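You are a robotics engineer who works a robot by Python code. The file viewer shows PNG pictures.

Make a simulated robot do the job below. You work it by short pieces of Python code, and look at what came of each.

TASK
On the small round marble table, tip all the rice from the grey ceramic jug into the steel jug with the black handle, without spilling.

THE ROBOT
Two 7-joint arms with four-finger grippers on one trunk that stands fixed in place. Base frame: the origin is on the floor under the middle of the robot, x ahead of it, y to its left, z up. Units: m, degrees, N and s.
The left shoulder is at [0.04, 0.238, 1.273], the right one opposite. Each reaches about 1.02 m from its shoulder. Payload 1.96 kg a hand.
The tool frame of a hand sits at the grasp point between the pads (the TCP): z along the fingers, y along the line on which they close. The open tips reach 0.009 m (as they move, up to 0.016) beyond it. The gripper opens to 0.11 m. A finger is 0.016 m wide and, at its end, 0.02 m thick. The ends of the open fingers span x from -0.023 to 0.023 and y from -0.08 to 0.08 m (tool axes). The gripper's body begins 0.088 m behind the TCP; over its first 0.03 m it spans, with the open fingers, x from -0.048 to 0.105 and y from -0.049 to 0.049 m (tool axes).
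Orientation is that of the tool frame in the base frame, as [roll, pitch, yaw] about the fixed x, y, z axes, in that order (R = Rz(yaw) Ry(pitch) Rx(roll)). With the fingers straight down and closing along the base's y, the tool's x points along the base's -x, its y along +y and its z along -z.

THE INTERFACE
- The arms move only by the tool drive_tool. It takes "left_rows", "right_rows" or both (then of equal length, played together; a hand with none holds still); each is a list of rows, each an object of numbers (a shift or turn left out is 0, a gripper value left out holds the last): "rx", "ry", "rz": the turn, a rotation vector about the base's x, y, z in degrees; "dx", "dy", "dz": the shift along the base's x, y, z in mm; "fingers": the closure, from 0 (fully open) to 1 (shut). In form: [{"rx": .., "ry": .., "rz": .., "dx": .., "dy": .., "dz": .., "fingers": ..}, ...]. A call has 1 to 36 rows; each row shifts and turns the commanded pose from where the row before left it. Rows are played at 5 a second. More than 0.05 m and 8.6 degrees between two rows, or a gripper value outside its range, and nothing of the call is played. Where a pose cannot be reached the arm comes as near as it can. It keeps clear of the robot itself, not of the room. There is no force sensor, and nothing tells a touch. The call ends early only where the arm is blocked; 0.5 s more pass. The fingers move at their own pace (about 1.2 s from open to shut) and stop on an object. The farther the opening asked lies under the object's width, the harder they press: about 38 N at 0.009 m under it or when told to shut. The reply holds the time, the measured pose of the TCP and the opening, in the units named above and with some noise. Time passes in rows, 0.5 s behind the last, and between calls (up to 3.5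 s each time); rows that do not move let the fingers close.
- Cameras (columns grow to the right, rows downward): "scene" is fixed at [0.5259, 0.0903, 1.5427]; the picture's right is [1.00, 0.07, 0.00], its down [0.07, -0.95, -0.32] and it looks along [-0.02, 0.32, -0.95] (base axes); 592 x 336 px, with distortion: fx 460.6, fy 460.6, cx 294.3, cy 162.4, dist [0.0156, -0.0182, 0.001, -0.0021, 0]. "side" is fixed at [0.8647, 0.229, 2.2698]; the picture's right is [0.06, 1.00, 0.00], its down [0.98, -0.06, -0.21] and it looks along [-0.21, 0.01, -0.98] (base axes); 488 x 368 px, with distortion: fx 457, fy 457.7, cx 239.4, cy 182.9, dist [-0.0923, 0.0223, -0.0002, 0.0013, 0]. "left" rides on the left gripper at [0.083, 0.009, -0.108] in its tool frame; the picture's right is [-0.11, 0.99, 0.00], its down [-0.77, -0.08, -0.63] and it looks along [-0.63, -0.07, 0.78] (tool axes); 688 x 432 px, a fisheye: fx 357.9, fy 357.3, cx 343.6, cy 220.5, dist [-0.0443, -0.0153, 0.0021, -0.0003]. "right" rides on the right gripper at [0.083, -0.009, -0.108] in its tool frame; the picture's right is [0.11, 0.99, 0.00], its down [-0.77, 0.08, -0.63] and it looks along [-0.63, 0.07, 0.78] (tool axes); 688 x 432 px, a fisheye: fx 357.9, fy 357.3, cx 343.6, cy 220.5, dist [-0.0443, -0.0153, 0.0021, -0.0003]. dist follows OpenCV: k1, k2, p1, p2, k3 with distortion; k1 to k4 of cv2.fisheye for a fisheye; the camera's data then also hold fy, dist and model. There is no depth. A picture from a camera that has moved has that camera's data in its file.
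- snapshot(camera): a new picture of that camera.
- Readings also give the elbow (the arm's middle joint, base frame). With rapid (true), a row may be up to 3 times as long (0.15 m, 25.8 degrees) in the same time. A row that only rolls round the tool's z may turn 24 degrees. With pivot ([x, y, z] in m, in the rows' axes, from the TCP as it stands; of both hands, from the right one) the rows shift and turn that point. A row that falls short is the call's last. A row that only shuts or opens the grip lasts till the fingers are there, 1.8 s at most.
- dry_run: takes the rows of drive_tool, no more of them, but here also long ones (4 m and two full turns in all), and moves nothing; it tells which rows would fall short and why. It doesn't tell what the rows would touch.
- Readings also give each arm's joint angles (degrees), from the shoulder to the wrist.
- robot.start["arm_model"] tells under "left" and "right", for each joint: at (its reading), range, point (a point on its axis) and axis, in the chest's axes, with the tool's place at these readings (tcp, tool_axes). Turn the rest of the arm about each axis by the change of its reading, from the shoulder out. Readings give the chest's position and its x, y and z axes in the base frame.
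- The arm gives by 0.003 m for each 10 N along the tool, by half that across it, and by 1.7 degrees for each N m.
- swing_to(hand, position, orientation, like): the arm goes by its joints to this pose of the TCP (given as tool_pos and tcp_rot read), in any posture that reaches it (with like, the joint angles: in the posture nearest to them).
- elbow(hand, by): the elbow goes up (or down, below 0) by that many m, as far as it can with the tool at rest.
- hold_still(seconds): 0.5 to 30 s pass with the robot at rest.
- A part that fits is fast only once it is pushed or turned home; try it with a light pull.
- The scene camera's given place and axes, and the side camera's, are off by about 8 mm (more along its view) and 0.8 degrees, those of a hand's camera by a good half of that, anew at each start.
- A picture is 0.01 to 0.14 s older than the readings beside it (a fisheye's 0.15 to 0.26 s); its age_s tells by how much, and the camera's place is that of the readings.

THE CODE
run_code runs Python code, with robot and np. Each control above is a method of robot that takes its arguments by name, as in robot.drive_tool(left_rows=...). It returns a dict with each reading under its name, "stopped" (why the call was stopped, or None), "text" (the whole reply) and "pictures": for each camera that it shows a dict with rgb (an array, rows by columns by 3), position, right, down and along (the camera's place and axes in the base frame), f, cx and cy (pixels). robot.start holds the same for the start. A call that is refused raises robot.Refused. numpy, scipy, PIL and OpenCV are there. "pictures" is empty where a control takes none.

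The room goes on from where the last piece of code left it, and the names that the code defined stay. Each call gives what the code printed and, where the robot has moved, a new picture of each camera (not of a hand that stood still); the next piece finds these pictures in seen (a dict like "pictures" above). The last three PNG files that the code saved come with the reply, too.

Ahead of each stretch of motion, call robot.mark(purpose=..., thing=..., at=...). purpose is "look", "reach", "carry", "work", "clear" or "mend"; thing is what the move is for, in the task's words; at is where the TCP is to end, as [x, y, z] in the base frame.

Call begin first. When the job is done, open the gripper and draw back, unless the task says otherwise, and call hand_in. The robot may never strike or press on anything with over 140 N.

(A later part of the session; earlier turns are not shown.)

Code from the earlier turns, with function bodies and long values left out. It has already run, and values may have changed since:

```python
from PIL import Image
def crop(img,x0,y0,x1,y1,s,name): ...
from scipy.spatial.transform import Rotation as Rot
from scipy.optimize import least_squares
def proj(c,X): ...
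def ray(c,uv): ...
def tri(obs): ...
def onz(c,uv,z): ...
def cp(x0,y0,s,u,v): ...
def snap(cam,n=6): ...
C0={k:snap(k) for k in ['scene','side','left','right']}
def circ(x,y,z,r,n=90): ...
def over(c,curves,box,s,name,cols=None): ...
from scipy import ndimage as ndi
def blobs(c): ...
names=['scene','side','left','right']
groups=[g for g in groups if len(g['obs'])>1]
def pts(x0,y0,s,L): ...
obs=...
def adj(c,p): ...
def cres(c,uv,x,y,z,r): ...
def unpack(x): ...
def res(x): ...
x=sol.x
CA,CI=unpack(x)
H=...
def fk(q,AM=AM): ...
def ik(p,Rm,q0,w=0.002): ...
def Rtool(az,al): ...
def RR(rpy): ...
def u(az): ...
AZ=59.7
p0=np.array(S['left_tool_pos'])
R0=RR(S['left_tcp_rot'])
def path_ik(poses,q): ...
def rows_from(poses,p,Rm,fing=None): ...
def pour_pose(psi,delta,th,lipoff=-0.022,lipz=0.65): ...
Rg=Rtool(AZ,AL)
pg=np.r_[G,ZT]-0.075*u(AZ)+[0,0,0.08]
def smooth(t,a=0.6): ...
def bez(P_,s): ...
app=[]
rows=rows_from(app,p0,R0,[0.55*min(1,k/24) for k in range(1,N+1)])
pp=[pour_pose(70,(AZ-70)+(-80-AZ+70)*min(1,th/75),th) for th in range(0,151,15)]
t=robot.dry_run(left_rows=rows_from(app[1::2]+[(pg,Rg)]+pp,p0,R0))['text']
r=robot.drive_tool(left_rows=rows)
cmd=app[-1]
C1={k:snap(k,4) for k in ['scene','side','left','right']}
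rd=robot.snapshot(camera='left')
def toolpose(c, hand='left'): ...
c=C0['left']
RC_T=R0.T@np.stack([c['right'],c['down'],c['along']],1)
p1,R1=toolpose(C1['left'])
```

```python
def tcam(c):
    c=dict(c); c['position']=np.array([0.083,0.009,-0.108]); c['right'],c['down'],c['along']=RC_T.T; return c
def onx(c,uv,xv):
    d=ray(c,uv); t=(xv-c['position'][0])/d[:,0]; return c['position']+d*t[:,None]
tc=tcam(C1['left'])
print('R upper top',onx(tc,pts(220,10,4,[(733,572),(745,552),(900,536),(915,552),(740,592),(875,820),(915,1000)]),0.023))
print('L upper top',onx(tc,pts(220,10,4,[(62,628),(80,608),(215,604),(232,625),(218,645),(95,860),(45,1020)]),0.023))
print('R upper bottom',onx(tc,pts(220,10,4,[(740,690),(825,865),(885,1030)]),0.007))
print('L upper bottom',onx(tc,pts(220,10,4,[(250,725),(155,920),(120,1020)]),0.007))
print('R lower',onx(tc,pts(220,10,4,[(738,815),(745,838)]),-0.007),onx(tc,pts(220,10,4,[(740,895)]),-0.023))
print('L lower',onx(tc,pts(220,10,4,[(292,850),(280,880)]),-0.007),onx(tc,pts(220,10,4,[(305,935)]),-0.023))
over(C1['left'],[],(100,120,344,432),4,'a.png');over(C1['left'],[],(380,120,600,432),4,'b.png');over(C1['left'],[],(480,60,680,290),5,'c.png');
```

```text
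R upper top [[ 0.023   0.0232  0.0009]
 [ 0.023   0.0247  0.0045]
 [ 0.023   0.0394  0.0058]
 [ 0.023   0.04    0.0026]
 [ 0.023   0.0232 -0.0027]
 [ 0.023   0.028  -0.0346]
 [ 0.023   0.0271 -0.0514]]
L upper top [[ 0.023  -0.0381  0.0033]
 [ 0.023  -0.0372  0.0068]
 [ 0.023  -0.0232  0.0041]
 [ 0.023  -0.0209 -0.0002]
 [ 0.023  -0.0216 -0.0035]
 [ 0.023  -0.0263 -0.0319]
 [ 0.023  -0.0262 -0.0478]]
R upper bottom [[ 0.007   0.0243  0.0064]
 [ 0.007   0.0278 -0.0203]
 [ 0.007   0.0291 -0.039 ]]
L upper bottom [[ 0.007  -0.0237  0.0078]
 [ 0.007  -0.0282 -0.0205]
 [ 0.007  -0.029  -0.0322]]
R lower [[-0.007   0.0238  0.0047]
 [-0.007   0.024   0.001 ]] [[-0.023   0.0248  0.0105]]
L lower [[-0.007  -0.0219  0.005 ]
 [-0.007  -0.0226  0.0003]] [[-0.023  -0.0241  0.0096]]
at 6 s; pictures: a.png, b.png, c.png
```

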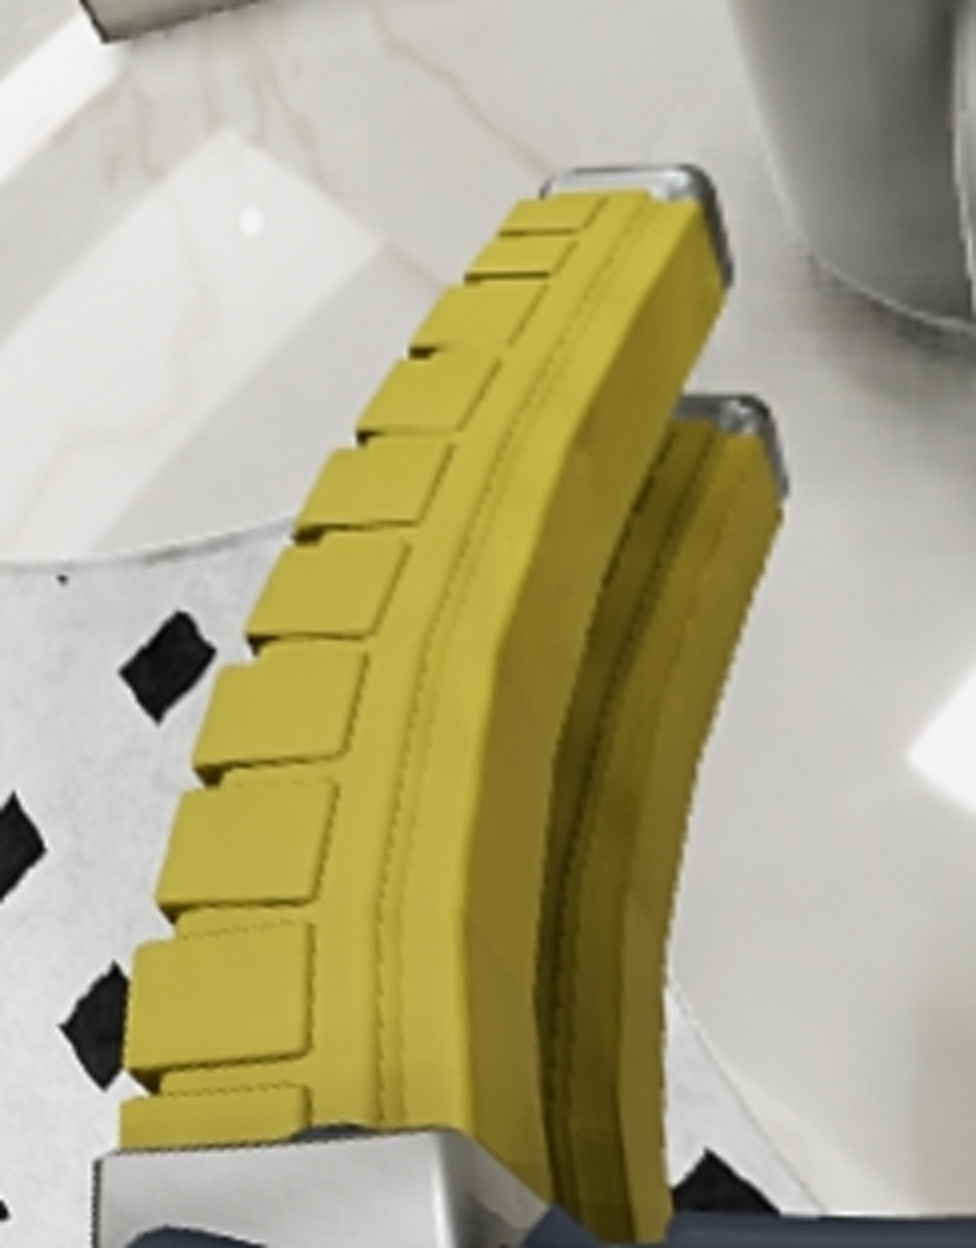

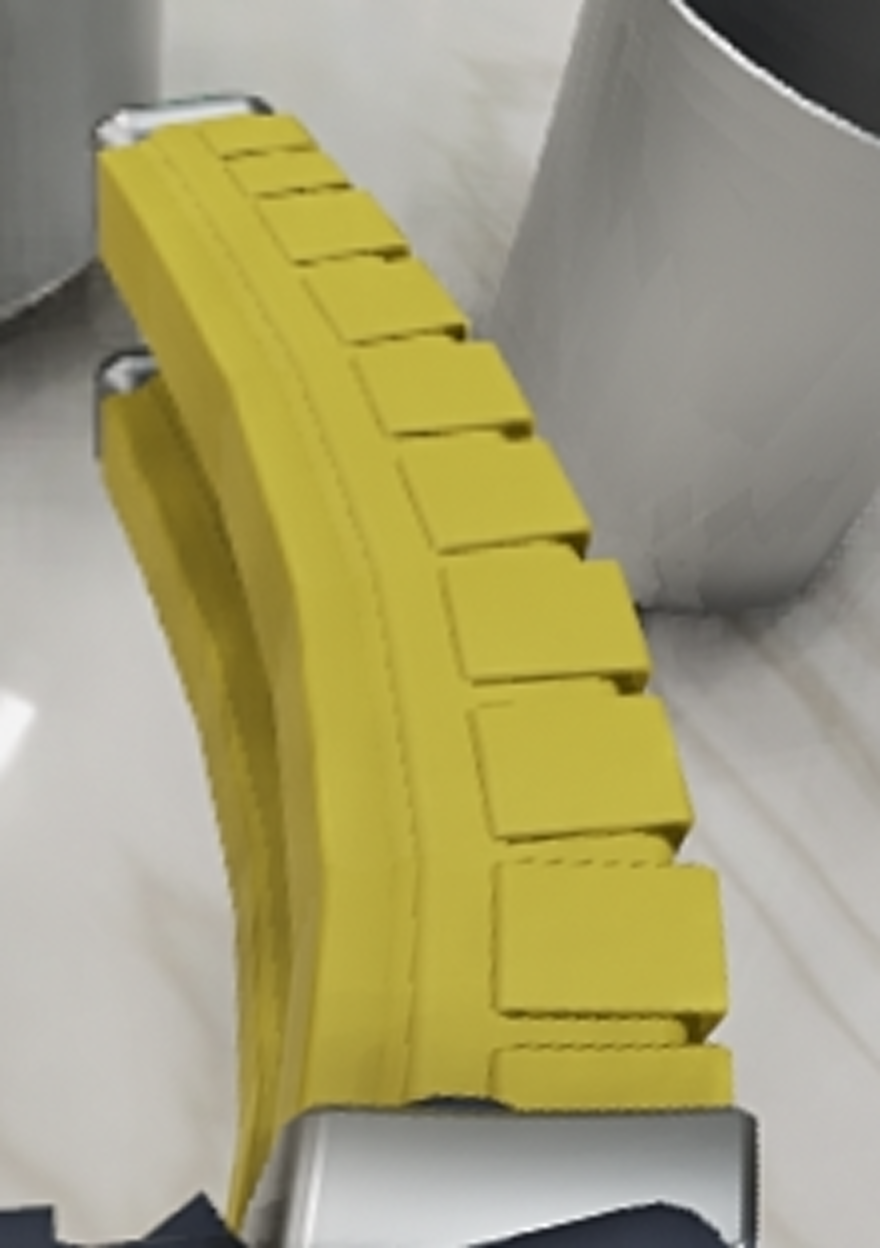

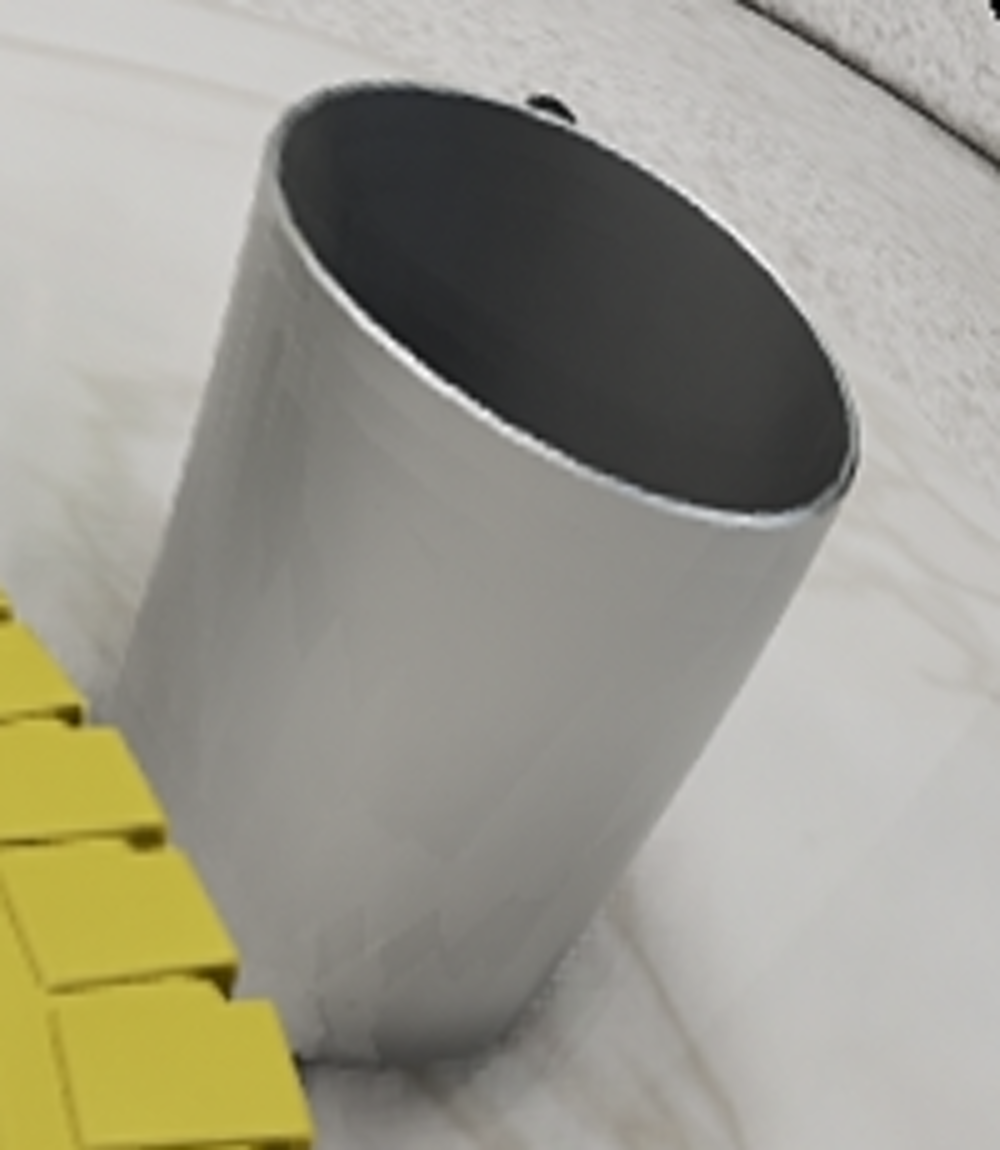

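```python
def edges(c,X,rng=3.0,minG=12,sign=1):
    g=c['rgb'].astype(float).mean(2); rgb=c['rgb'].astype(float)
    yel=(rgb[...,0]+rgb[...,1])/2-rgb[...,2]>45
    yel=ndi.binary_dilation(yel,iterations=6)
    uv=proj(c,X); ctr=uv.mean(0); t=np.roll(uv,-1,0)-np.roll(uv,1,0); n=np.c_[t[:,1],-t[:,0]]; n/=np.linalg.norm(n,axis=1,keepdims=True)
    if np.mean(np.sum(n*(uv-ctr),1))<0: n=-n
    s=np.arange(-rng,rng+.01,.1); out=[]
    for p,nn in zip(uv,n):
        if not(5<p[0]<g.shape[1]-5 and 5<p[1]<g.shape[0]-5) or yel[int(p[1]),int(p[0])]: continue
        Q=p+s[:,None]*nn; v=ndi.map_coordinates(g,[Q[:,1],Q[:,0]],order=3,prefilter=False)
        d=sign*np.gradient(v,s); i=np.argmax(d)
        if d[i]>minG and 1<i<len(s)-2: out.append(Q[i])
    return np.array(out)
def adjhand(c,p):
    # p: error of the camera mount, in the camera's own axes
    Rc=np.stack([c['right'],c['down'],c['along']],1)
    return adj(c,np.r_[Rc@p[:3],Rc@p[3:]])
views={'scene':('scene',C0['scene']),'side':('side',C0['side']),'left':('left',C0['left']),'right':('right',C0['right']),'left1':('left',C1['left'])}
obs2={n:{k:v for k,v in o.items()} for n,o in obs.items() if 'rim' not in n and n!='gbase'}
obs2['grim']={'left1':pts(220,10,4,[(213,228),(250,165),(350,110),(450,82),(560,77),(680,98),(765,145),(787,185),(760,232),(660,285),(550,308),(430,319),(320,308),(240,272)])}
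obs2['srim']={'left1':pts(480,60,5,[(280,170),(310,105),(390,85),(500,105),(620,160),(730,245),(815,350),(848,440),(825,492),(760,513),(660,496),(550,447),(440,372),(340,280)])}
for k in names:
    obs2['grim'][k]=edges(CA[k],circ(*CI['grim'][:3],0.050,40),2.0); obs2['srim'][k]=edges(CA[k],circ(*CI['srim'][:3],0.0435,40),2.0)
x2=x.copy(); x2[:24]=0
def unpack2(x):
    cams={v:adjhand(c,x[6*names.index(k):6*names.index(k)+6]) for v,(k,c) in views.items()}
    ci={'grim':x[24:28],'srim':x[28:32],'table':x[32:36],'sbase':[x[28],x[29],x[34],x[36]]}
    return cams,ci
def res2(x):
    cams,ci=unpack2(x); r=[]
    for i,k in enumerate(names):
        s=1 if i<2 else .55
        r+= [x[6*i:6*i+3]/(0.005*s), x[6*i+3:6*i+6]/(np.radians(.5)*s)]
    for n,o in obs2.items():
        for k,uv in o.items(): r.append(cres(cams[k],uv,*ci[n])/(0.6 if 'rim' in n else 1.0))
    r.append([(x[38]-.006)/.005,(x[37]-.047)/.01])
    for j,g in enumerate(groups):
        X=np.r_[x[39+2*j:41+2*j],x[38]]
        for k,uv in g['obs']: r.append((proj(cams[k],X)[0]-uv)/0.4)
    return np.concatenate(r)
for it in range(2):
    sol=least_squares(res2,x2,loss='soft_l1',x_scale=0.01); x2=sol.x; CA,CI=unpack2(x2)
    for k in views:
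        obs2['grim'][k]=edges(CA[k],circ(*CI['grim'],60 if k=='left1' else 30),2.0,8); obs2['srim'][k]=edges(CA[k],circ(*CI['srim'],60 if k=='left1' else 30),2.0,8)
sol=least_squares(res2,x2,loss='soft_l1',x_scale=0.01); x2=sol.x; CA,CI=unpack2(x2)
sd=np.sqrt(np.diag(np.linalg.inv(sol.jac.T@sol.jac)))
for i,k in enumerate(names): print(k,x2[6*i:6*i+3],np.degrees(x2[6*i+3:6*i+6]))
print(CI,sd[24:37])
for n in ['grim','srim']:
    for k in views: e=cres(CA[k],obs2[n][k],*CI[n]); print(n,k,len(e),round(e.mean(),2),round(e.std(),2))
G=CI['grim'][:2].copy(); ZT=CI['table'][2]; ZG=CI['grim'][2]; ST=CI['srim'][:3].copy()
cur=[circ(*CI['grim']),circ(*CI['grim'][:3],0.054),circ(*CI['srim']),circ(*G,ZT,0.047),circ(*G,ZT+.012,0.054),circ(*CI['sbase'])]
over(CA['left1'],cur,(220,10,480,270),4,'a.png');over(CA['left1'],cur,(480,60,680,290),5,'b.png');
```

```text
scene [-0.0003  0.0036  0.0111] [-0.1746 -0.4389  0.1297]
side [-0.0016 -0.009  -0.0025] [-0.0058  0.1946  0.0733]
left [ 0.0004 -0.008  -0.0018] [-0.8355 -0.3262 -0.103 ]
right [-0.001   0.0006  0.0079] [ 0.1206 -0.198  -0.4029]
{'grim': array([0.5414, 0.3893, 0.6407, 0.0505]), 'srim': array([0.6361, 0.2424, 0.6404, 0.0435]), 'table': array([0.6756, 0.2737, 0.5204, 0.2777]), 'sbase': [np.float64(0.636142697053909), np.float64(0.2423580942631985), np.float64(0.5203922146469817), np.float64(0.041781313156587535)]} [0.0015 0.0014 0.0024 0.0002 0.0018 0.0014 0.0024 0.0002 0.0021 0.0016 0.003  0.001  0.0009]
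grim scene 30 -0.16 0.78
grim side 29 -0.07 0.37
grim left 29 -0.02 0.41
grim right 21 -0.09 0.36
grim left1 59 -0.0 0.26
srim scene 21 -0.0 0.48
srim side 28 -0.03 0.33
srim left 24 0.02 0.43
srim right 30 0.16 0.24
srim left1 56 -0.11 0.37
at 6 s; pictures: a.png, b.png
```

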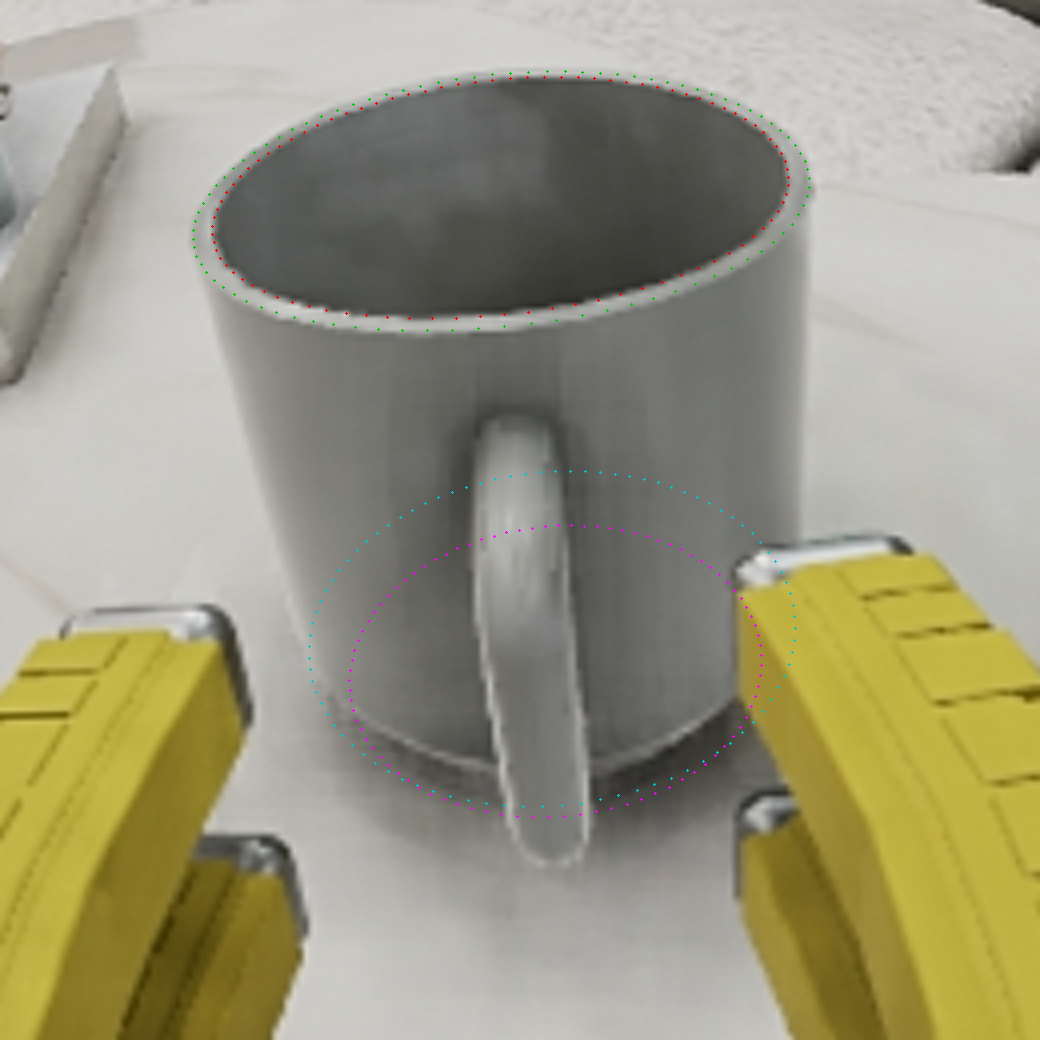

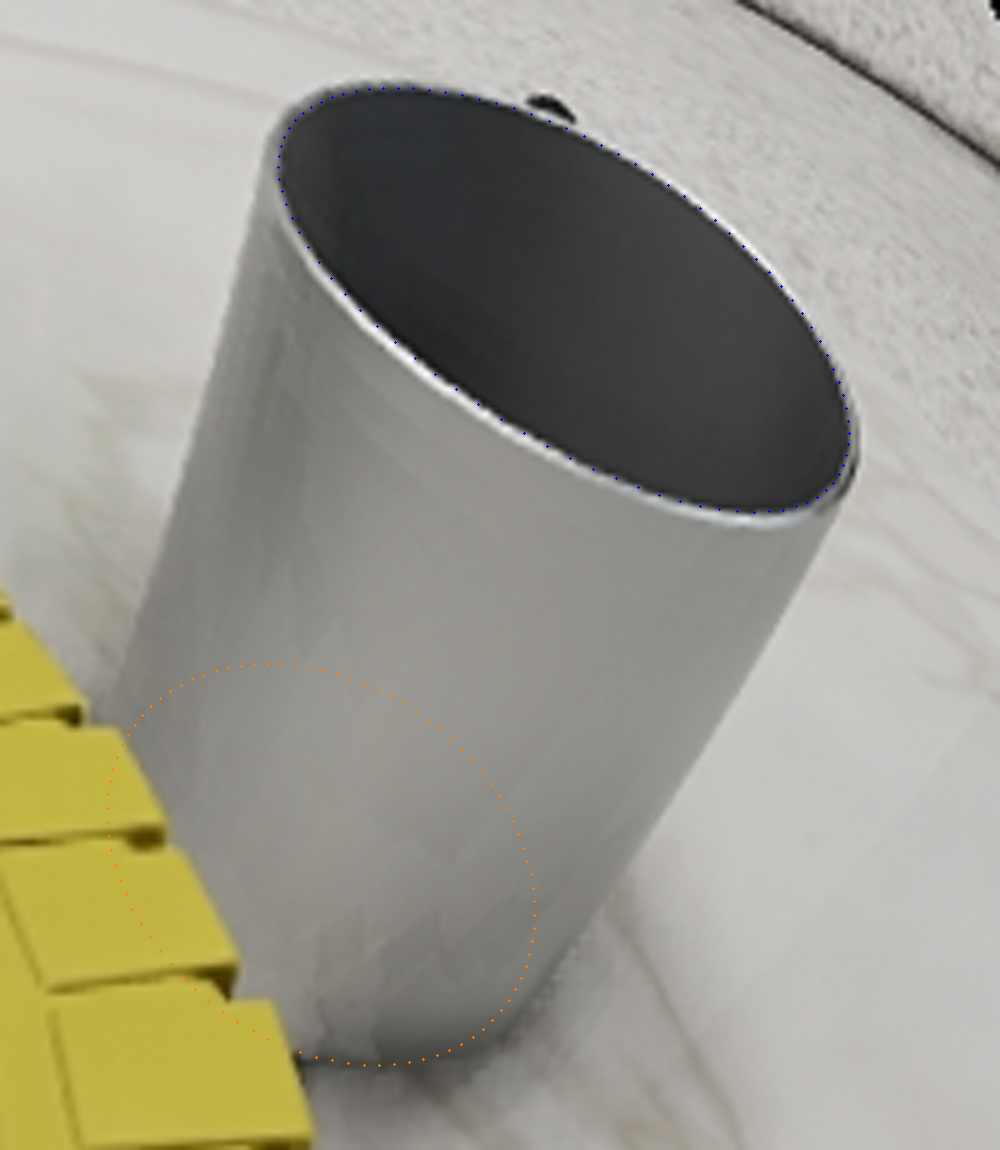

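```python
CB={k:adjhand(C1[k],x2[6*names.index(k):6*names.index(k)+6]) for k in names}
def T(p,Rm,X): return np.atleast_2d(X)@Rm.T+p
tips=[T(p1,R1,[[xx,yy,0.008] for xx in (-.015,.015) for yy in (-.025,.025)]),T(p1,R1,[[xx,yy,0.008] for xx in (-.015,.015) for yy in (-.043,.043)])]
over(CB['right'],tips,(515,70,605,160),11,'a.png');over(CB['scene'],tips,(245,180,320,240),14,'b.png');over(CB['left'],tips,(220,120,480,270),4,'c.png');
```

```text
at 6 s; pictures: a.png, b.png, c.png
```

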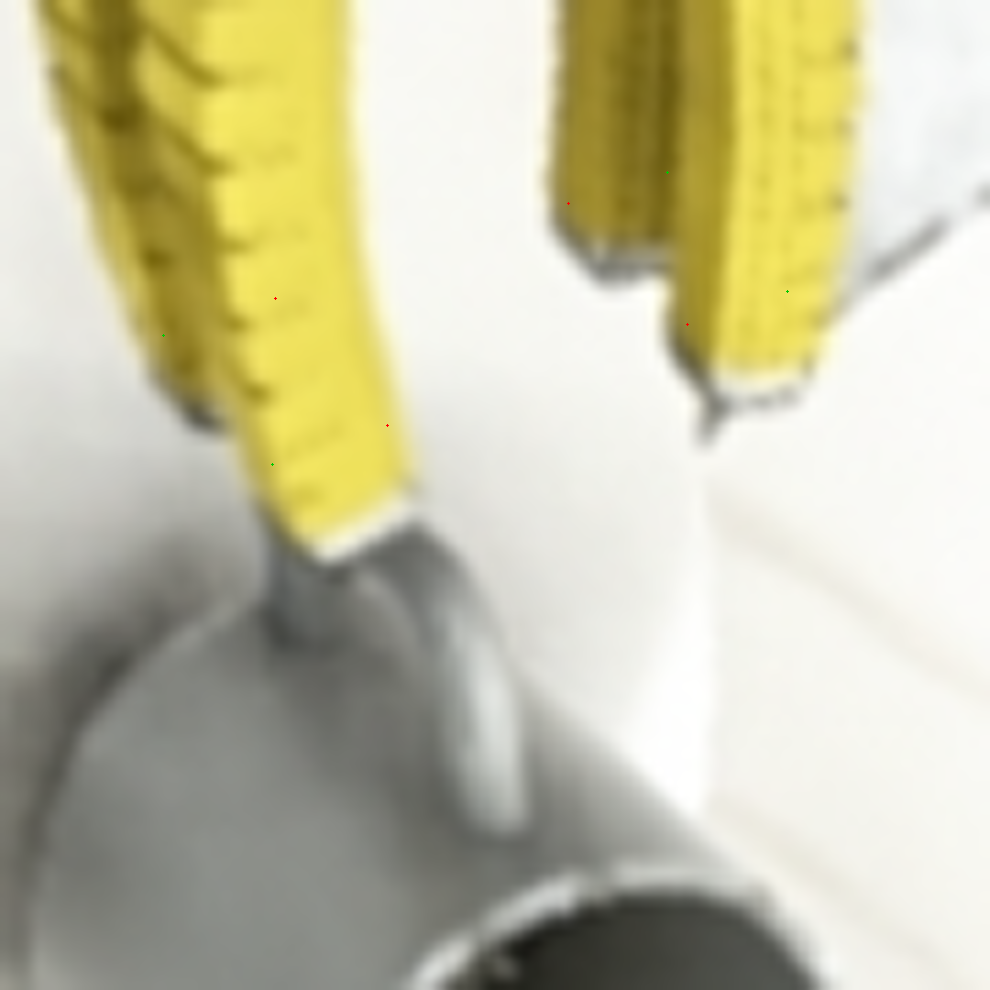

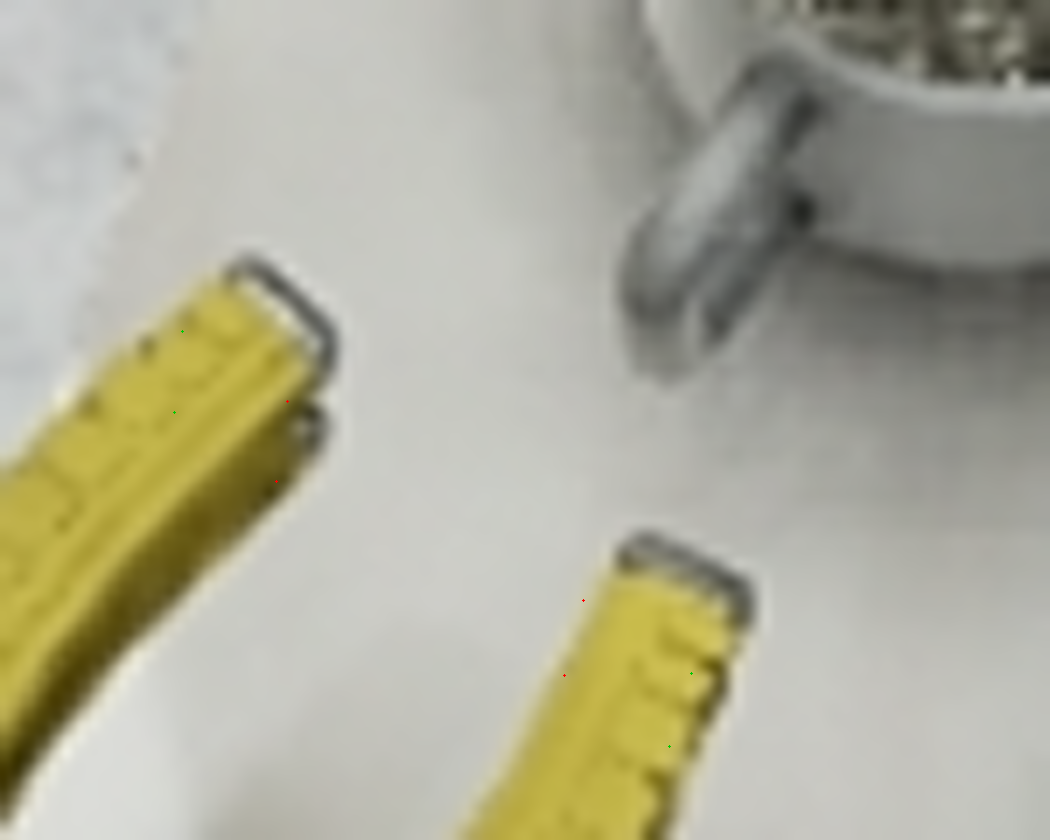

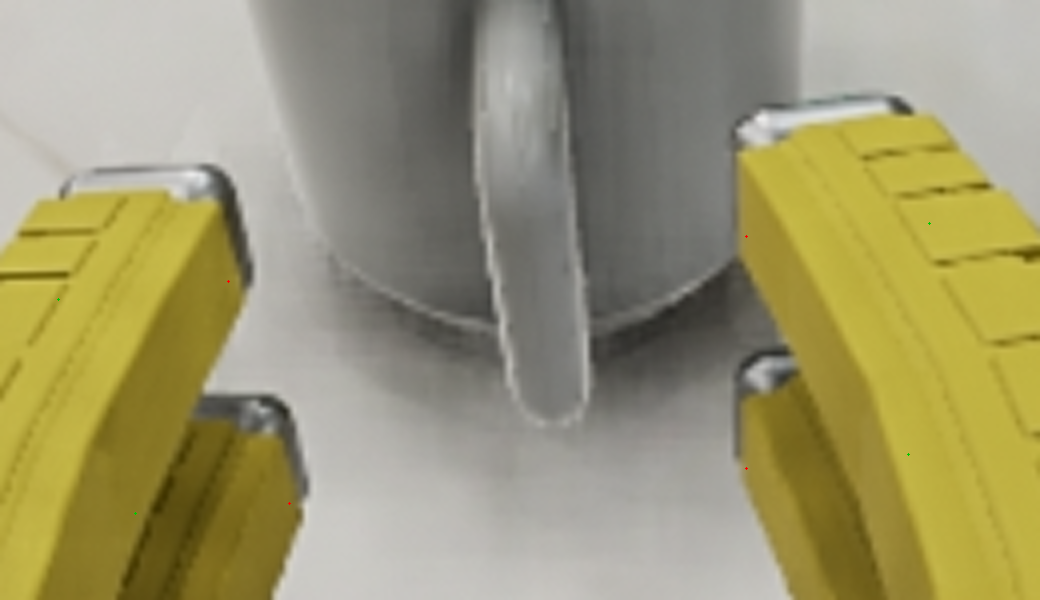

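```python
views.update({'scene1':('scene',C1['scene']),'right1':('right',C1['right'])})
# extra unknowns: z of cap (inner edge), z of cap (top centre), x top, y inner, y mid
FO=[('left1',cp(220,120,4,735,180),'in',.015,1),('left1',cp(220,120,4,737,415),'in',-.015,1),('left1',cp(220,120,4,240,232),'in',.015,-1),('left1',cp(220,120,4,298,448),'in',-.015,-1),
('left1',cp(220,120,4,145,178),'top',0,-1),('left1',cp(220,120,4,825,112),'top',0,1),
('scene1',cp(245,180,14,288,305),'top',0,-1),('scene1',cp(245,180,14,688,575),'top',0,1),
('right1',cp(515,70,11,365,530),'top',0,1),('right1',cp(515,70,11,762,390),'top',0,-1),('right1',cp(515,70,11,690,368),'in',.015,-1),('right1',cp(515,70,11,578,250),'in',-.015,-1)]
def fres(x):
    cams,ci=unpack2(x); zi,zt,xt,yi,ym=x[-5:]
    r=[[(zi-.012)/.0015,(zt-.0135)/.001,(zt-zi-.0012)/.0007,(xt-.0215)/.001,(yi-.025)/.001,(ym-.033)/.001]]
    for v,uv,kind,xx,sg in FO:
        X=[xx,sg*yi,zi] if kind=='in' else [xt,sg*ym,zt]
        r.append((proj(cams[v],T(p1,R1,X))[0]-uv)/(1.0 if v=='left1' else 0.5))
    return np.concatenate(r)
def res3(x): return np.r_[res2(x),fres(x)]
sol=least_squares(res3,np.r_[x2,.012,.0135,.0215,.025,.033],loss='soft_l1',x_scale=0.01); x3=sol.x; CA,CI=unpack2(x3)
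sd=np.sqrt(np.diag(np.linalg.inv(sol.jac.T@sol.jac)))
for i,k in enumerate(names): print(k,x3[6*i:6*i+3],np.degrees(x3[6*i+3:6*i+6]))
print(CI,sd[24:37],x3[-5:],np.round(fres(x3),1))
G=CI['grim'][:2].copy(); ZT=CI['table'][2]; ZG=CI['grim'][2]; ST=CI['srim'][:3].copy()
# handle plane from the near view (seen edge-on), shape from the oblique views
hl=pts(220,10,4,[(516,440),(521,520),(526,600),(535,700),(545,790),(552,840)])
def onplane(c,uv,az,off=0):
    n=u(az+90); d=ray(c,uv); t=((np.r_[G,0]+off*n-c['position'])@n)/(d@n); X=c['position']+d*t[:,None]
    return np.c_[-(X-np.r_[G,0])@u(az),X[:,2]-ZT]
for n,(l,r_,s) in H.items():
    X,e=tri([(CA['left'],cp(120,60,5,*l)),(CA['right'],cp(410,90,5,*r_)),(CA['scene'],cp(270,120,6,*s))])
    v=X[:2]-G; print(n,X,'r',np.linalg.norm(v),'ang',np.degrees(np.arctan2(v[1],v[0])),'h',X[2]-ZT)
for uv,rr in zip(hl,[.06,.075,.085,.086,.086,.086]):
    d=ray(CA['left1'],uv)[0]; o=CA['left1']['position']; t=(-rr-(o-np.r_[G,0])@u(AZ))/(d@u(AZ)); X=o+d*t
    print('near',rr,'lat',(X-np.r_[G,0])@u(AZ+90),'h',X[2]-ZT)
print(onplane(CA['left'],pts(215,68,15,[(405,590),(310,470),(235,380),(228,325),(290,258),(350,205),(400,215),(480,295),(575,390)]),AZ))
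```

```text
scene [-0.0002  0.0034  0.0096] [-0.1806 -0.4514  0.2828]
side [-0.0022 -0.0059 -0.0038] [0.1012 0.2142 0.2034]
left [ 0.0003 -0.007  -0.0011] [-0.704  -0.33    0.0131]
right [-0.0014 -0.      0.008 ] [ 0.1826 -0.2263 -0.2723]
{'grim': array([0.5415, 0.3894, 0.6399, 0.0506]), 'srim': array([0.6361, 0.2421, 0.6392, 0.0436]), 'table': array([0.6755, 0.2735, 0.519 , 0.2781]), 'sbase': [np.float64(0.6361360497956059), np.float64(0.2421071041540107), np.float64(0.518980131034524), np.float64(0.04189348898919014)]} [0.0004 0.0006 0.0008 0.0002 0.0006 0.0008 0.0008 0.0002 0.0011 0.0011 0.0019 0.0009 0.0008] [0.0156 0.0166 0.0218 0.0249 0.0337] [ 2.4  3.1 -0.3  0.3 -0.1  0.7  0.3  1.2  0.4  0.2  0.1 -0.5 -0.1  0.7 -0.2  0.1 -0.7  0.6 -1.5 -0.3 -1.4 -0.9 -0.   0.1  0.7  0.1 -0.2  0.8 -1.1  0. ]
up_att [0.5138 0.3427 0.6209] r 0.05430139692366825 ang -120.72428051695891 h 0.10191239619386605
out_top [0.4981 0.3137 0.611 ] r 0.08722132755125436 ang -119.84502284151937 h 0.0919815551858959
out_low [0.4984 0.3162 0.5608] r 0.08493863559921021 ang -120.49719137695466 h 0.04185597415310771
low_att [0.5154 0.3415 0.5534] r 0.054509625837237514 ang -118.64437573371852 h 0.03441183115149349
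near 0.06 lat -3.406451421882398e-05 h 0.10425867299755764
near 0.075 lat -1.840040520993296e-05 h 0.10085735738663437
near 0.085 lat 0.000180797509864182 h 0.094491214528585
near 0.086 lat 0.0006706451587491988 h 0.07541213147760928
near 0.086 lat 0.0009063955219156568 h 0.05478851125324202
near 0.086 lat 0.0008035754798947131 h 0.04194122175689219
[[0.056  0.1003]
 [0.071  0.0963]
 [0.0826 0.0939]
 [0.0869 0.0863]
 [0.0867 0.065 ]
 [0.0857 0.0449]
 [0.0808 0.0375]
 [0.0682 0.0374]
 [0.0532 0.0373]]
at 6 s; pictures: none, as the robot has not moved
```

```python
AL=35; Rg=Rtool(AZ,AL)
pg=np.r_[G,ZT]-0.0858*u(AZ)+[0,0,0.0908]+0.0003*u(AZ+90)
print(pg,p1)
q1=np.array([25.5,15.4,-84.9,69.0,36.9,-152.6,15.1])
qg,e=ik(pg,Rg,q1); print(qg,e)
HG=ZG-ZT
def jugpose(delta,th,lip):
    # jug frame: origin at the base centre, x toward the lip (opposite the handle), z up its axis
    Rj=Rot.from_euler('z',delta,degrees=True).as_matrix()@Rot.from_euler('y',th,degrees=True).as_matrix()
    return np.array(lip)-Rj@np.array([0.054,0,HG]),Rj
J0=(np.r_[G,ZT],Rot.from_euler('z',AZ,degrees=True).as_matrix())
def grip_rel(J,tool): return J[1].T@(tool[0]-J[0]),J[1].T@tool[1]
GR=grip_rel(J0,(pg,Rg))
def tool_of(J,GR): return J[0]+J[1]@GR[0],J[1]@GR[1]
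for delta in [90,105,120,135]:
    lip=np.r_[(ST-0.022*u(delta))[:2],0.648]
    pp=[(pg,Rg),(pg+[0,0,.13],Rg)]+[tool_of(jugpose(delta,th,lip+[0,0,0.12*max(0,np.cos(np.radians(th)))]),GR) for th in [40,60,80,100,120,130,140,150]]
    o=path_ik(pp,qg); print(delta)
    for th,(q,e),(p,Rm) in zip([0,0,40,60,80,100,120,130,140,150],o,pp): 
        if th in(40,80,120,140,150): print(' ',th,np.round(q),round(e,1),p,p-0.228*Rm[:,2],fk(q)[2][3])
    print(robot.dry_run(left_rows=rows_from(pp,p1,R1))['text'])
```

```text
[0.4979 0.3155 0.6098] [0.4643 0.2616 0.6375]
[  34.3112   26.6171  -89.9326   79.4385   40.4371 -121.0458   -3.1984] 0.009112383432574698
90
  40 [  48.    7.  -51.   72.   85. -144.   10.] 0.0 [0.6358 0.0937 0.8067] [0.6358 0.0347 1.027 ] [0.3815 0.265  0.9899]
  80 [  35.   18.  -24.   79.   92. -118.  -26.] 0.0 [0.6358 0.1662 0.8013] [0.6358 0.2625 1.0079] [0.3117 0.3617 0.9435]
  120 [  35.   20.   -2.   46.  122. -122.  -59.] 0.0 [0.6358 0.2639 0.7841] [0.6358 0.4706 0.8805] [0.3085 0.3881 0.9518]
  140 [  46.   21.    6.   10.  129. -129.  -79.] 23.5 [0.6358 0.3079 0.7609] [0.6358 0.535  0.7808] [0.3591 0.401  1.0096]
  150 [  43.   22.   11.   10.  132. -129.  -79.] 49.6 [0.6358 0.3261 0.744 ] [0.6358 0.5533 0.7241] [0.3419 0.4077 0.9939]
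left hand would fall short: row 3, 4, 5, 6, 9, 10 (row 3: the arm would meet the other arm; short by 0.166 m and 31.0 degrees; no clear posture reaches the last pose from here)
105
  40 [  52.    2.  -47.   58.   79. -138.   12.] 0.0 [0.6743 0.0986 0.8067] [0.6895 0.0416 1.027 ] [0.4017 0.2318 1.0152]
  80 [  35.   17.  -23.   80.   85. -112.  -16.] 0.0 [0.6555 0.1687 0.8013] [0.6306 0.2618 1.0079] [0.3069 0.3594 0.9388]
  120 [  24.   19.    4.   65.  114. -105.  -54.] 0.0 [0.6302 0.2631 0.7841] [0.5767 0.4627 0.8805] [0.2411 0.3866 0.9053]
  140 [  31.   19.   12.   35.  133. -120.  -71.] 0.0 [0.6188 0.3055 0.7609] [0.56   0.5249 0.7808] [0.2796 0.3919 0.9314]
  150 [  39.   21.   16.   10.  136. -127.  -82.] 13.7 [0.6141 0.3232 0.744 ] [0.5553 0.5426 0.7241] [0.3212 0.4067 0.9726]
left hand would fall short: row 3, 4, 5, 6, 7, 10 (row 3: the arm would meet the other arm; short by 0.186 m and 39.0 degrees; no clear posture reaches the last pose from here; it does with the tool turned by [20.0, 7.0, 21.0] degrees about the base axes)
120
  40 [  58.   -1.  -45.   40.   74. -127.   13.] 0.0 [0.7101 0.1134 0.8067] [0.7396 0.0623 1.027 ] [0.4278 0.2069 1.0588]
  80 [  35.   19.  -26.   81.   78. -104.   -4.] 0.0 [0.6738 0.1762 0.8013] [0.6257 0.2597 1.0079] [0.3056 0.3702 0.9417]
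  120 [ 15.  19.   4.  79. 104. -86. -50.] 0.0 [0.625  0.2609 0.7841] [0.5216 0.4398 0.8805] [0.1808 0.3865 0.8782]
  140 [ 15.  16.  15.  61. 127. -96. -70.] 0.0 [0.603  0.2989 0.7609] [0.4894 0.4956 0.7808] [0.1811 0.3715 0.873 ]
  150 [  19.   16.   18.   44.  139. -107.  -78.] 0.0 [0.5939 0.3147 0.744 ] [0.4803 0.5114 0.7241] [0.2084 0.3713 0.8836]
left hand would fall short: row 3, 4, 5, 6, 7 (row 3: the arm would meet the other arm; short by 0.198 m and 48.0 degrees; another posture of the arm reaches the last pose)
135
  40 [  69.   -7.  -49.   10.   71. -107.    5.] 3.8 [0.7409 0.1369 0.8067] [0.7826 0.0952 1.027 ] [0.4544 0.16   1.1343]
  80 [ 37.  24. -35.  82.  74. -93.  11.] 0.0 [0.6896 0.1882 0.8013] [0.6215 0.2564 1.0079] [0.3119 0.4013 0.9612]
  120 [  8.  26.  -7.  90.  91. -56. -42.] 0.0 [0.6205 0.2573 0.7841] [0.4744 0.4035 0.8805] [0.1303 0.4268 0.8805]
  140 [  4.  16.   9.  77. 122. -67. -76.] 0.0 [0.5894 0.2884 0.7609] [0.4288 0.449  0.7808] [0.1014 0.3676 0.8521]
  150 [  6.  13.  15.  65. 137. -79. -87.] 0.0 [0.5765 0.3013 0.744 ] [0.4159 0.4619 0.7241] [0.1153 0.3477 0.8488]
left hand would fall short: row 3, 4, 5, 6, 7 (row 3: the arm would meet the other arm; short by 0.206 m and 56.0 degrees; another posture of the arm reaches the last pose)
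at 6 s; pictures: scene, side
```

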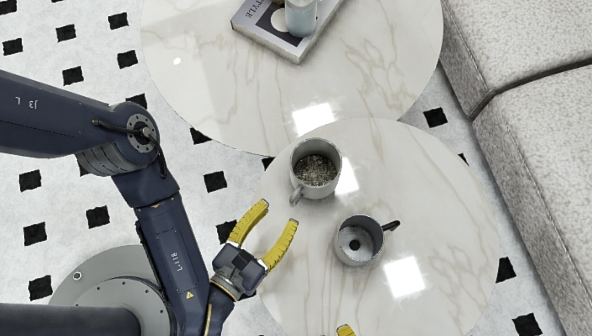

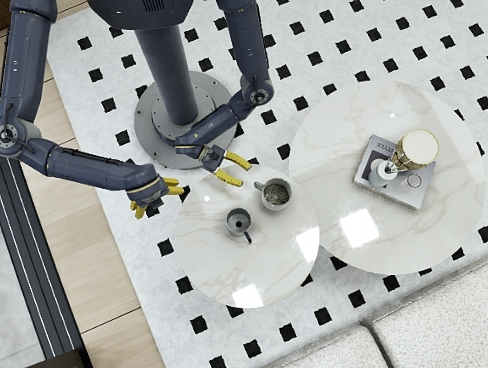

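```python
N=10; seg=[]
for k in range(1,N+1):
    s=smooth(k/N,0.8)
    seg.append((bez([p1,p1+0.02*u(AZ),pg-0.025*Rg[:,2],pg],s),Rot.from_rotvec(Rot.from_matrix(Rg@R1.T).as_rotvec()*min(1,smooth(min(1,k/(N-1)),0.6))).as_matrix()@R1))
rows=rows_from(seg,p1,R1,[0.55+(0.765-0.55)*min(1,k/7) for k in range(1,N+1)])
t=robot.dry_run(left_rows=rows)['text']; print(t); assert 'every row is in reach' in t
robot.mark(purpose='reach',thing='grey ceramic jug',at=[float(v) for v in pg])
r=robot.drive_tool(left_rows=rows); print(r['text']); cmd=seg[-1]
def look(cams=('scene','side','left','right'),n=3):
    C={k:snap(k,n) for k in cams}
    return C,{k:adjhand(C[k],x3[6*names.index(k):6*names.index(k)+6]) for k in cams}
C2,A2=look(); p2,R2=toolpose(C2['left']); print(p2,pg,np.degrees(Rot.from_matrix(R2@Rg.T).as_rotvec()))
HC=np.array([[0.054,0.101],[0.071,0.097],[0.0826,0.0935],[0.087,0.086],[0.0865,0.065],[0.086,0.045],[0.081,0.0375],[0.054,0.036]])
HC=np.concatenate([np.linspace(a,b,5,endpoint=False) for a,b in zip(HC[:-1],HC[1:])])
HJ=np.c_[-HC[:,0],np.zeros(len(HC)),HC[:,1]]
edge=lambda yy,zz:np.array([[xx,sy*yy,zz] for xx in np.r_[-.023:-.0069:.004,.007:.0231:.004] for sy in(-1,1)])
cur=[T(*J0,HJ),T(p2,R2,edge(0.013,0.0135))]
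over(A2['left'],cur,(240,60,460,300),4,'a.png');over(A2['scene'],cur,(265,165,335,235),14,'b.png');over(A2['right'],cur,(510,75,600,165),11,'c.png');
```

```text
every row is in reach
t: 8.8
left_tool_pos: [0.4987, 0.3149, 0.6093]
left_tcp_rot: [179.9, -54.8, 59.7]
left_opening: 0.0272
left_joint angles: [37.4, 26.6, -95.2, 79.5, 44.0, -120.5, -0.2]
left_elbow: [0.2862, 0.4078, 0.9434]
right_tool_pos: [0.602, 0.0001, 0.9563]
right_tcp_rot: [-180.0, 0.1, -152.1]
right_opening: 0.1102
right_joint angles: [79.3, 14.7, -87.4, 87.9, 114.6, -108.7, 80.0]
right_elbow: [0.4676, -0.3182, 1.1924]
left joints allow a turn about the tool's z of: [190.0, -250.0]
chest position: [0.0003, 0.001, 1.2725]
chest axes: [[1.0, 0.0, 0.0], [0.0, 1.0, 0.0], [0.0, 0.0, 1.0]]
[0.4975 0.3158 0.6104] [0.4979 0.3155 0.6098] [-0.1617  0.0039 -0.2842]
at 9 s; pictures: scene, left, side, a.png, b.png, c.png
```

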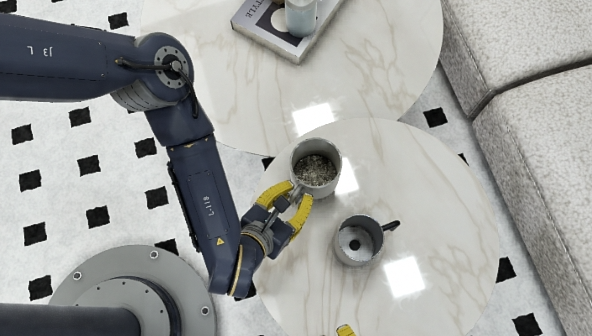

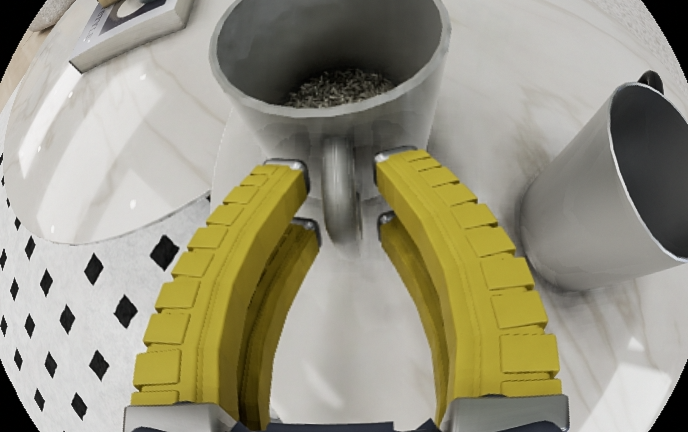

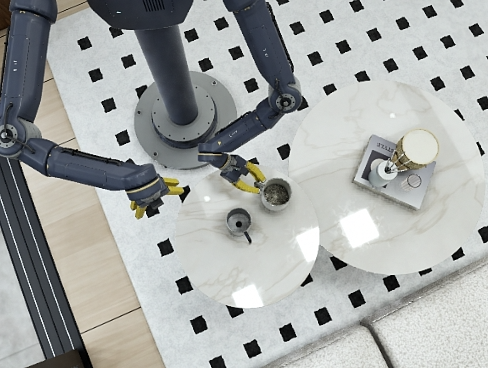

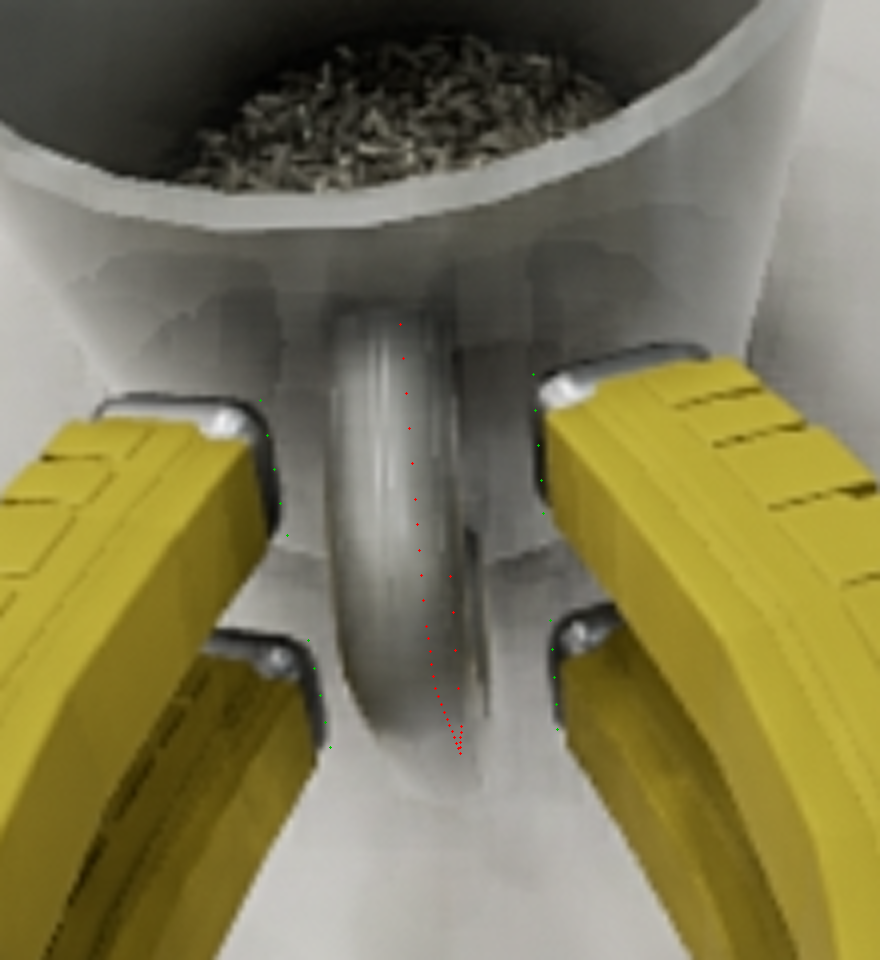

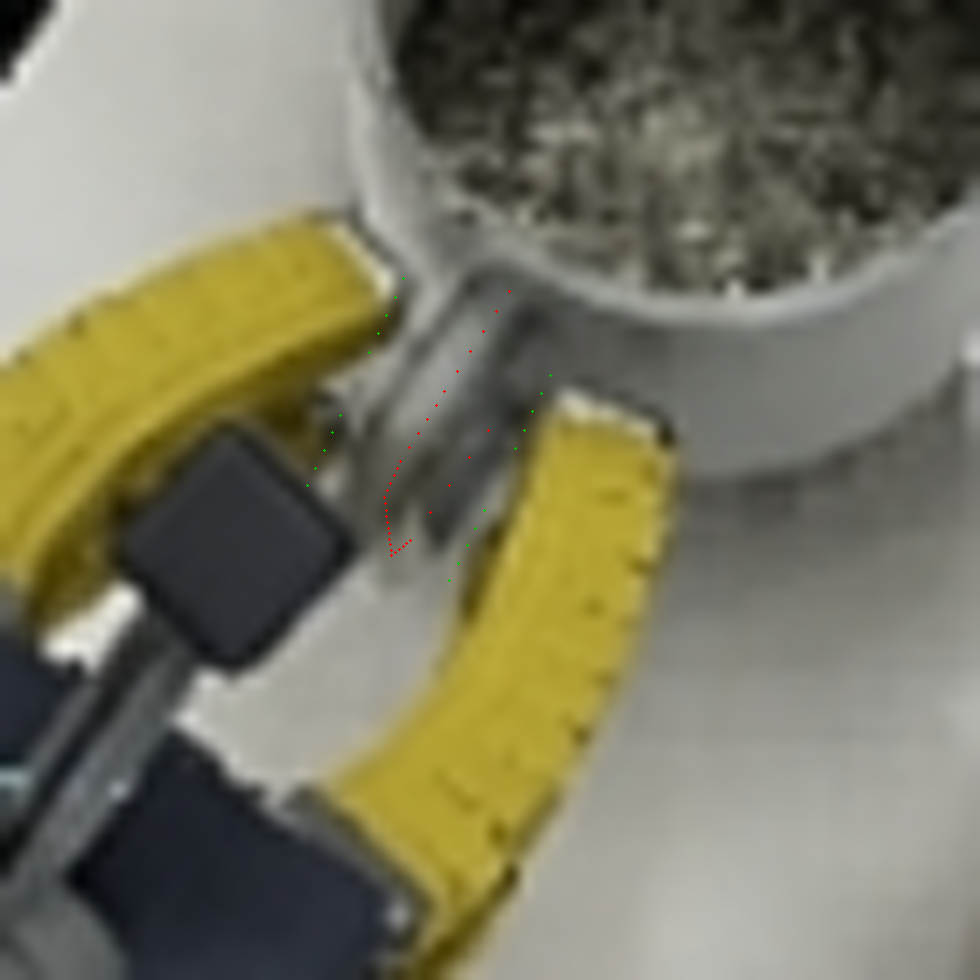

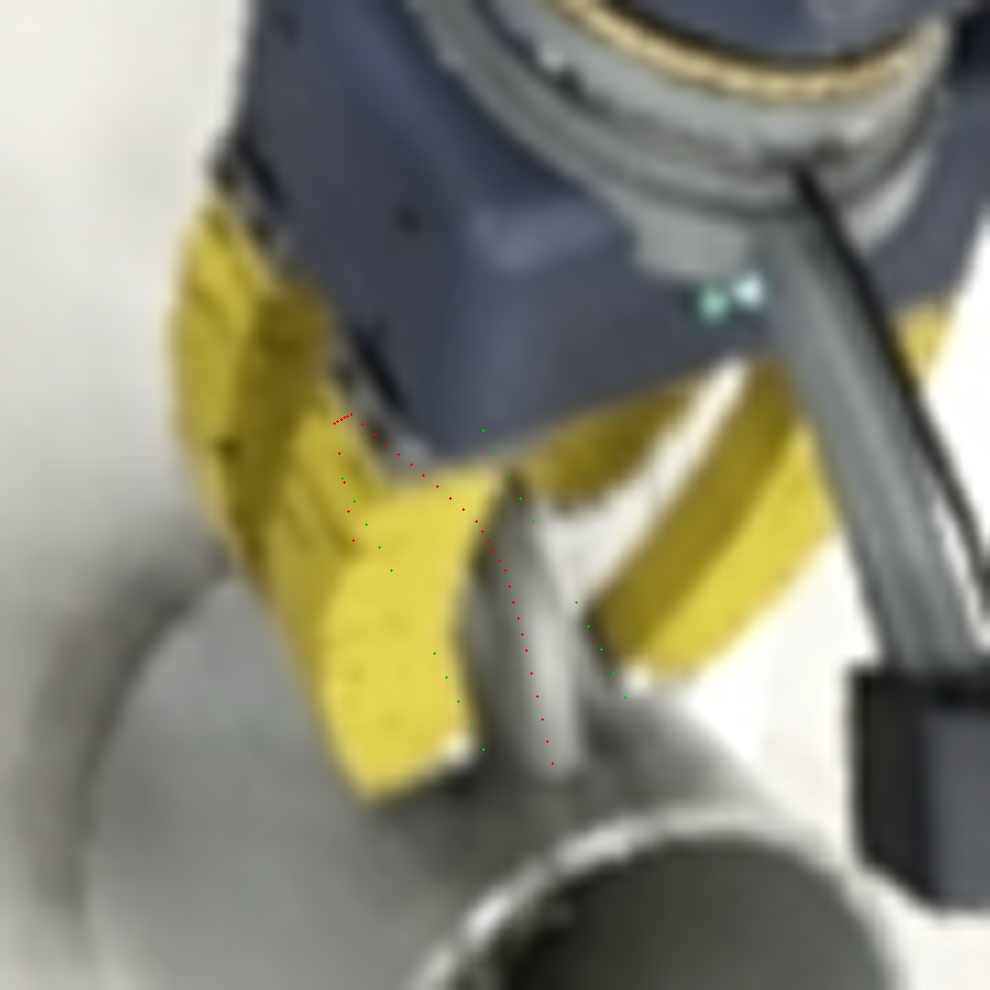

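```python
sh=0.0011*u(AZ+90)
robot.mark(purpose='reach',thing='grey ceramic jug',at=[float(v) for v in pg+sh])
r=robot.drive_tool(left_rows=[dict(dx=float(sh[0]*1000),dy=float(sh[1]*1000),fingers=0.82),dict(fingers=1.0),dict(fingers=1.0)]); print(r['text'])
cmd=(cmd[0]+sh,cmd[1])
C3,A3=look(); p3,R3=toolpose(C3['left']); print(p3,cmd[0],np.degrees(Rot.from_matrix(R3@Rg.T).as_rotvec()))
cur=[T(*J0,HJ),T(p3,R3,edge(0.006,0.0115)),circ(*CI['grim']),circ(*CI['grim'][:3],0.054),circ(*CI['srim'])]
over(A3['left'],cur,(200,0,480,300),3,'a.png');over(A3['scene'],cur,(265,130,345,235),10,'b.png');
```

```text
t: 9.8
left_tool_pos: [0.4963, 0.3156, 0.6108]
left_tcp_rot: [179.9, -54.8, 59.6]
left_opening: 0.0087
left_joint angles: [37.2, 26.8, -95.2, 79.9, 44.0, -120.8, 0.0]
left_elbow: [0.2866, 0.4085, 0.9467]
right_tool_pos: [0.6019, -0.0001, 0.9563]
right_tcp_rot: [-180.0, 0.1, -152.1]
right_opening: 0.1102
right_joint angles: [79.3, 14.7, -87.4, 87.9, 114.6, -108.7, 80.0]
right_elbow: [0.4676, -0.3182, 1.1924]
left joints allow a turn about the tool's z of: [190.0, -250.0]
chest position: [0.0002, 0.0009, 1.2725]
chest axes: [[1.0, 0.0, 0.0001], [0.0, 1.0, 0.0001], [-0.0001, -0.0001, 1.0]]
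[0.4961 0.3148 0.6111] [0.497  0.316  0.6098] [-0.082   0.0135 -0.3827]
at 10 s; pictures: scene, left, side, a.png, b.png
```

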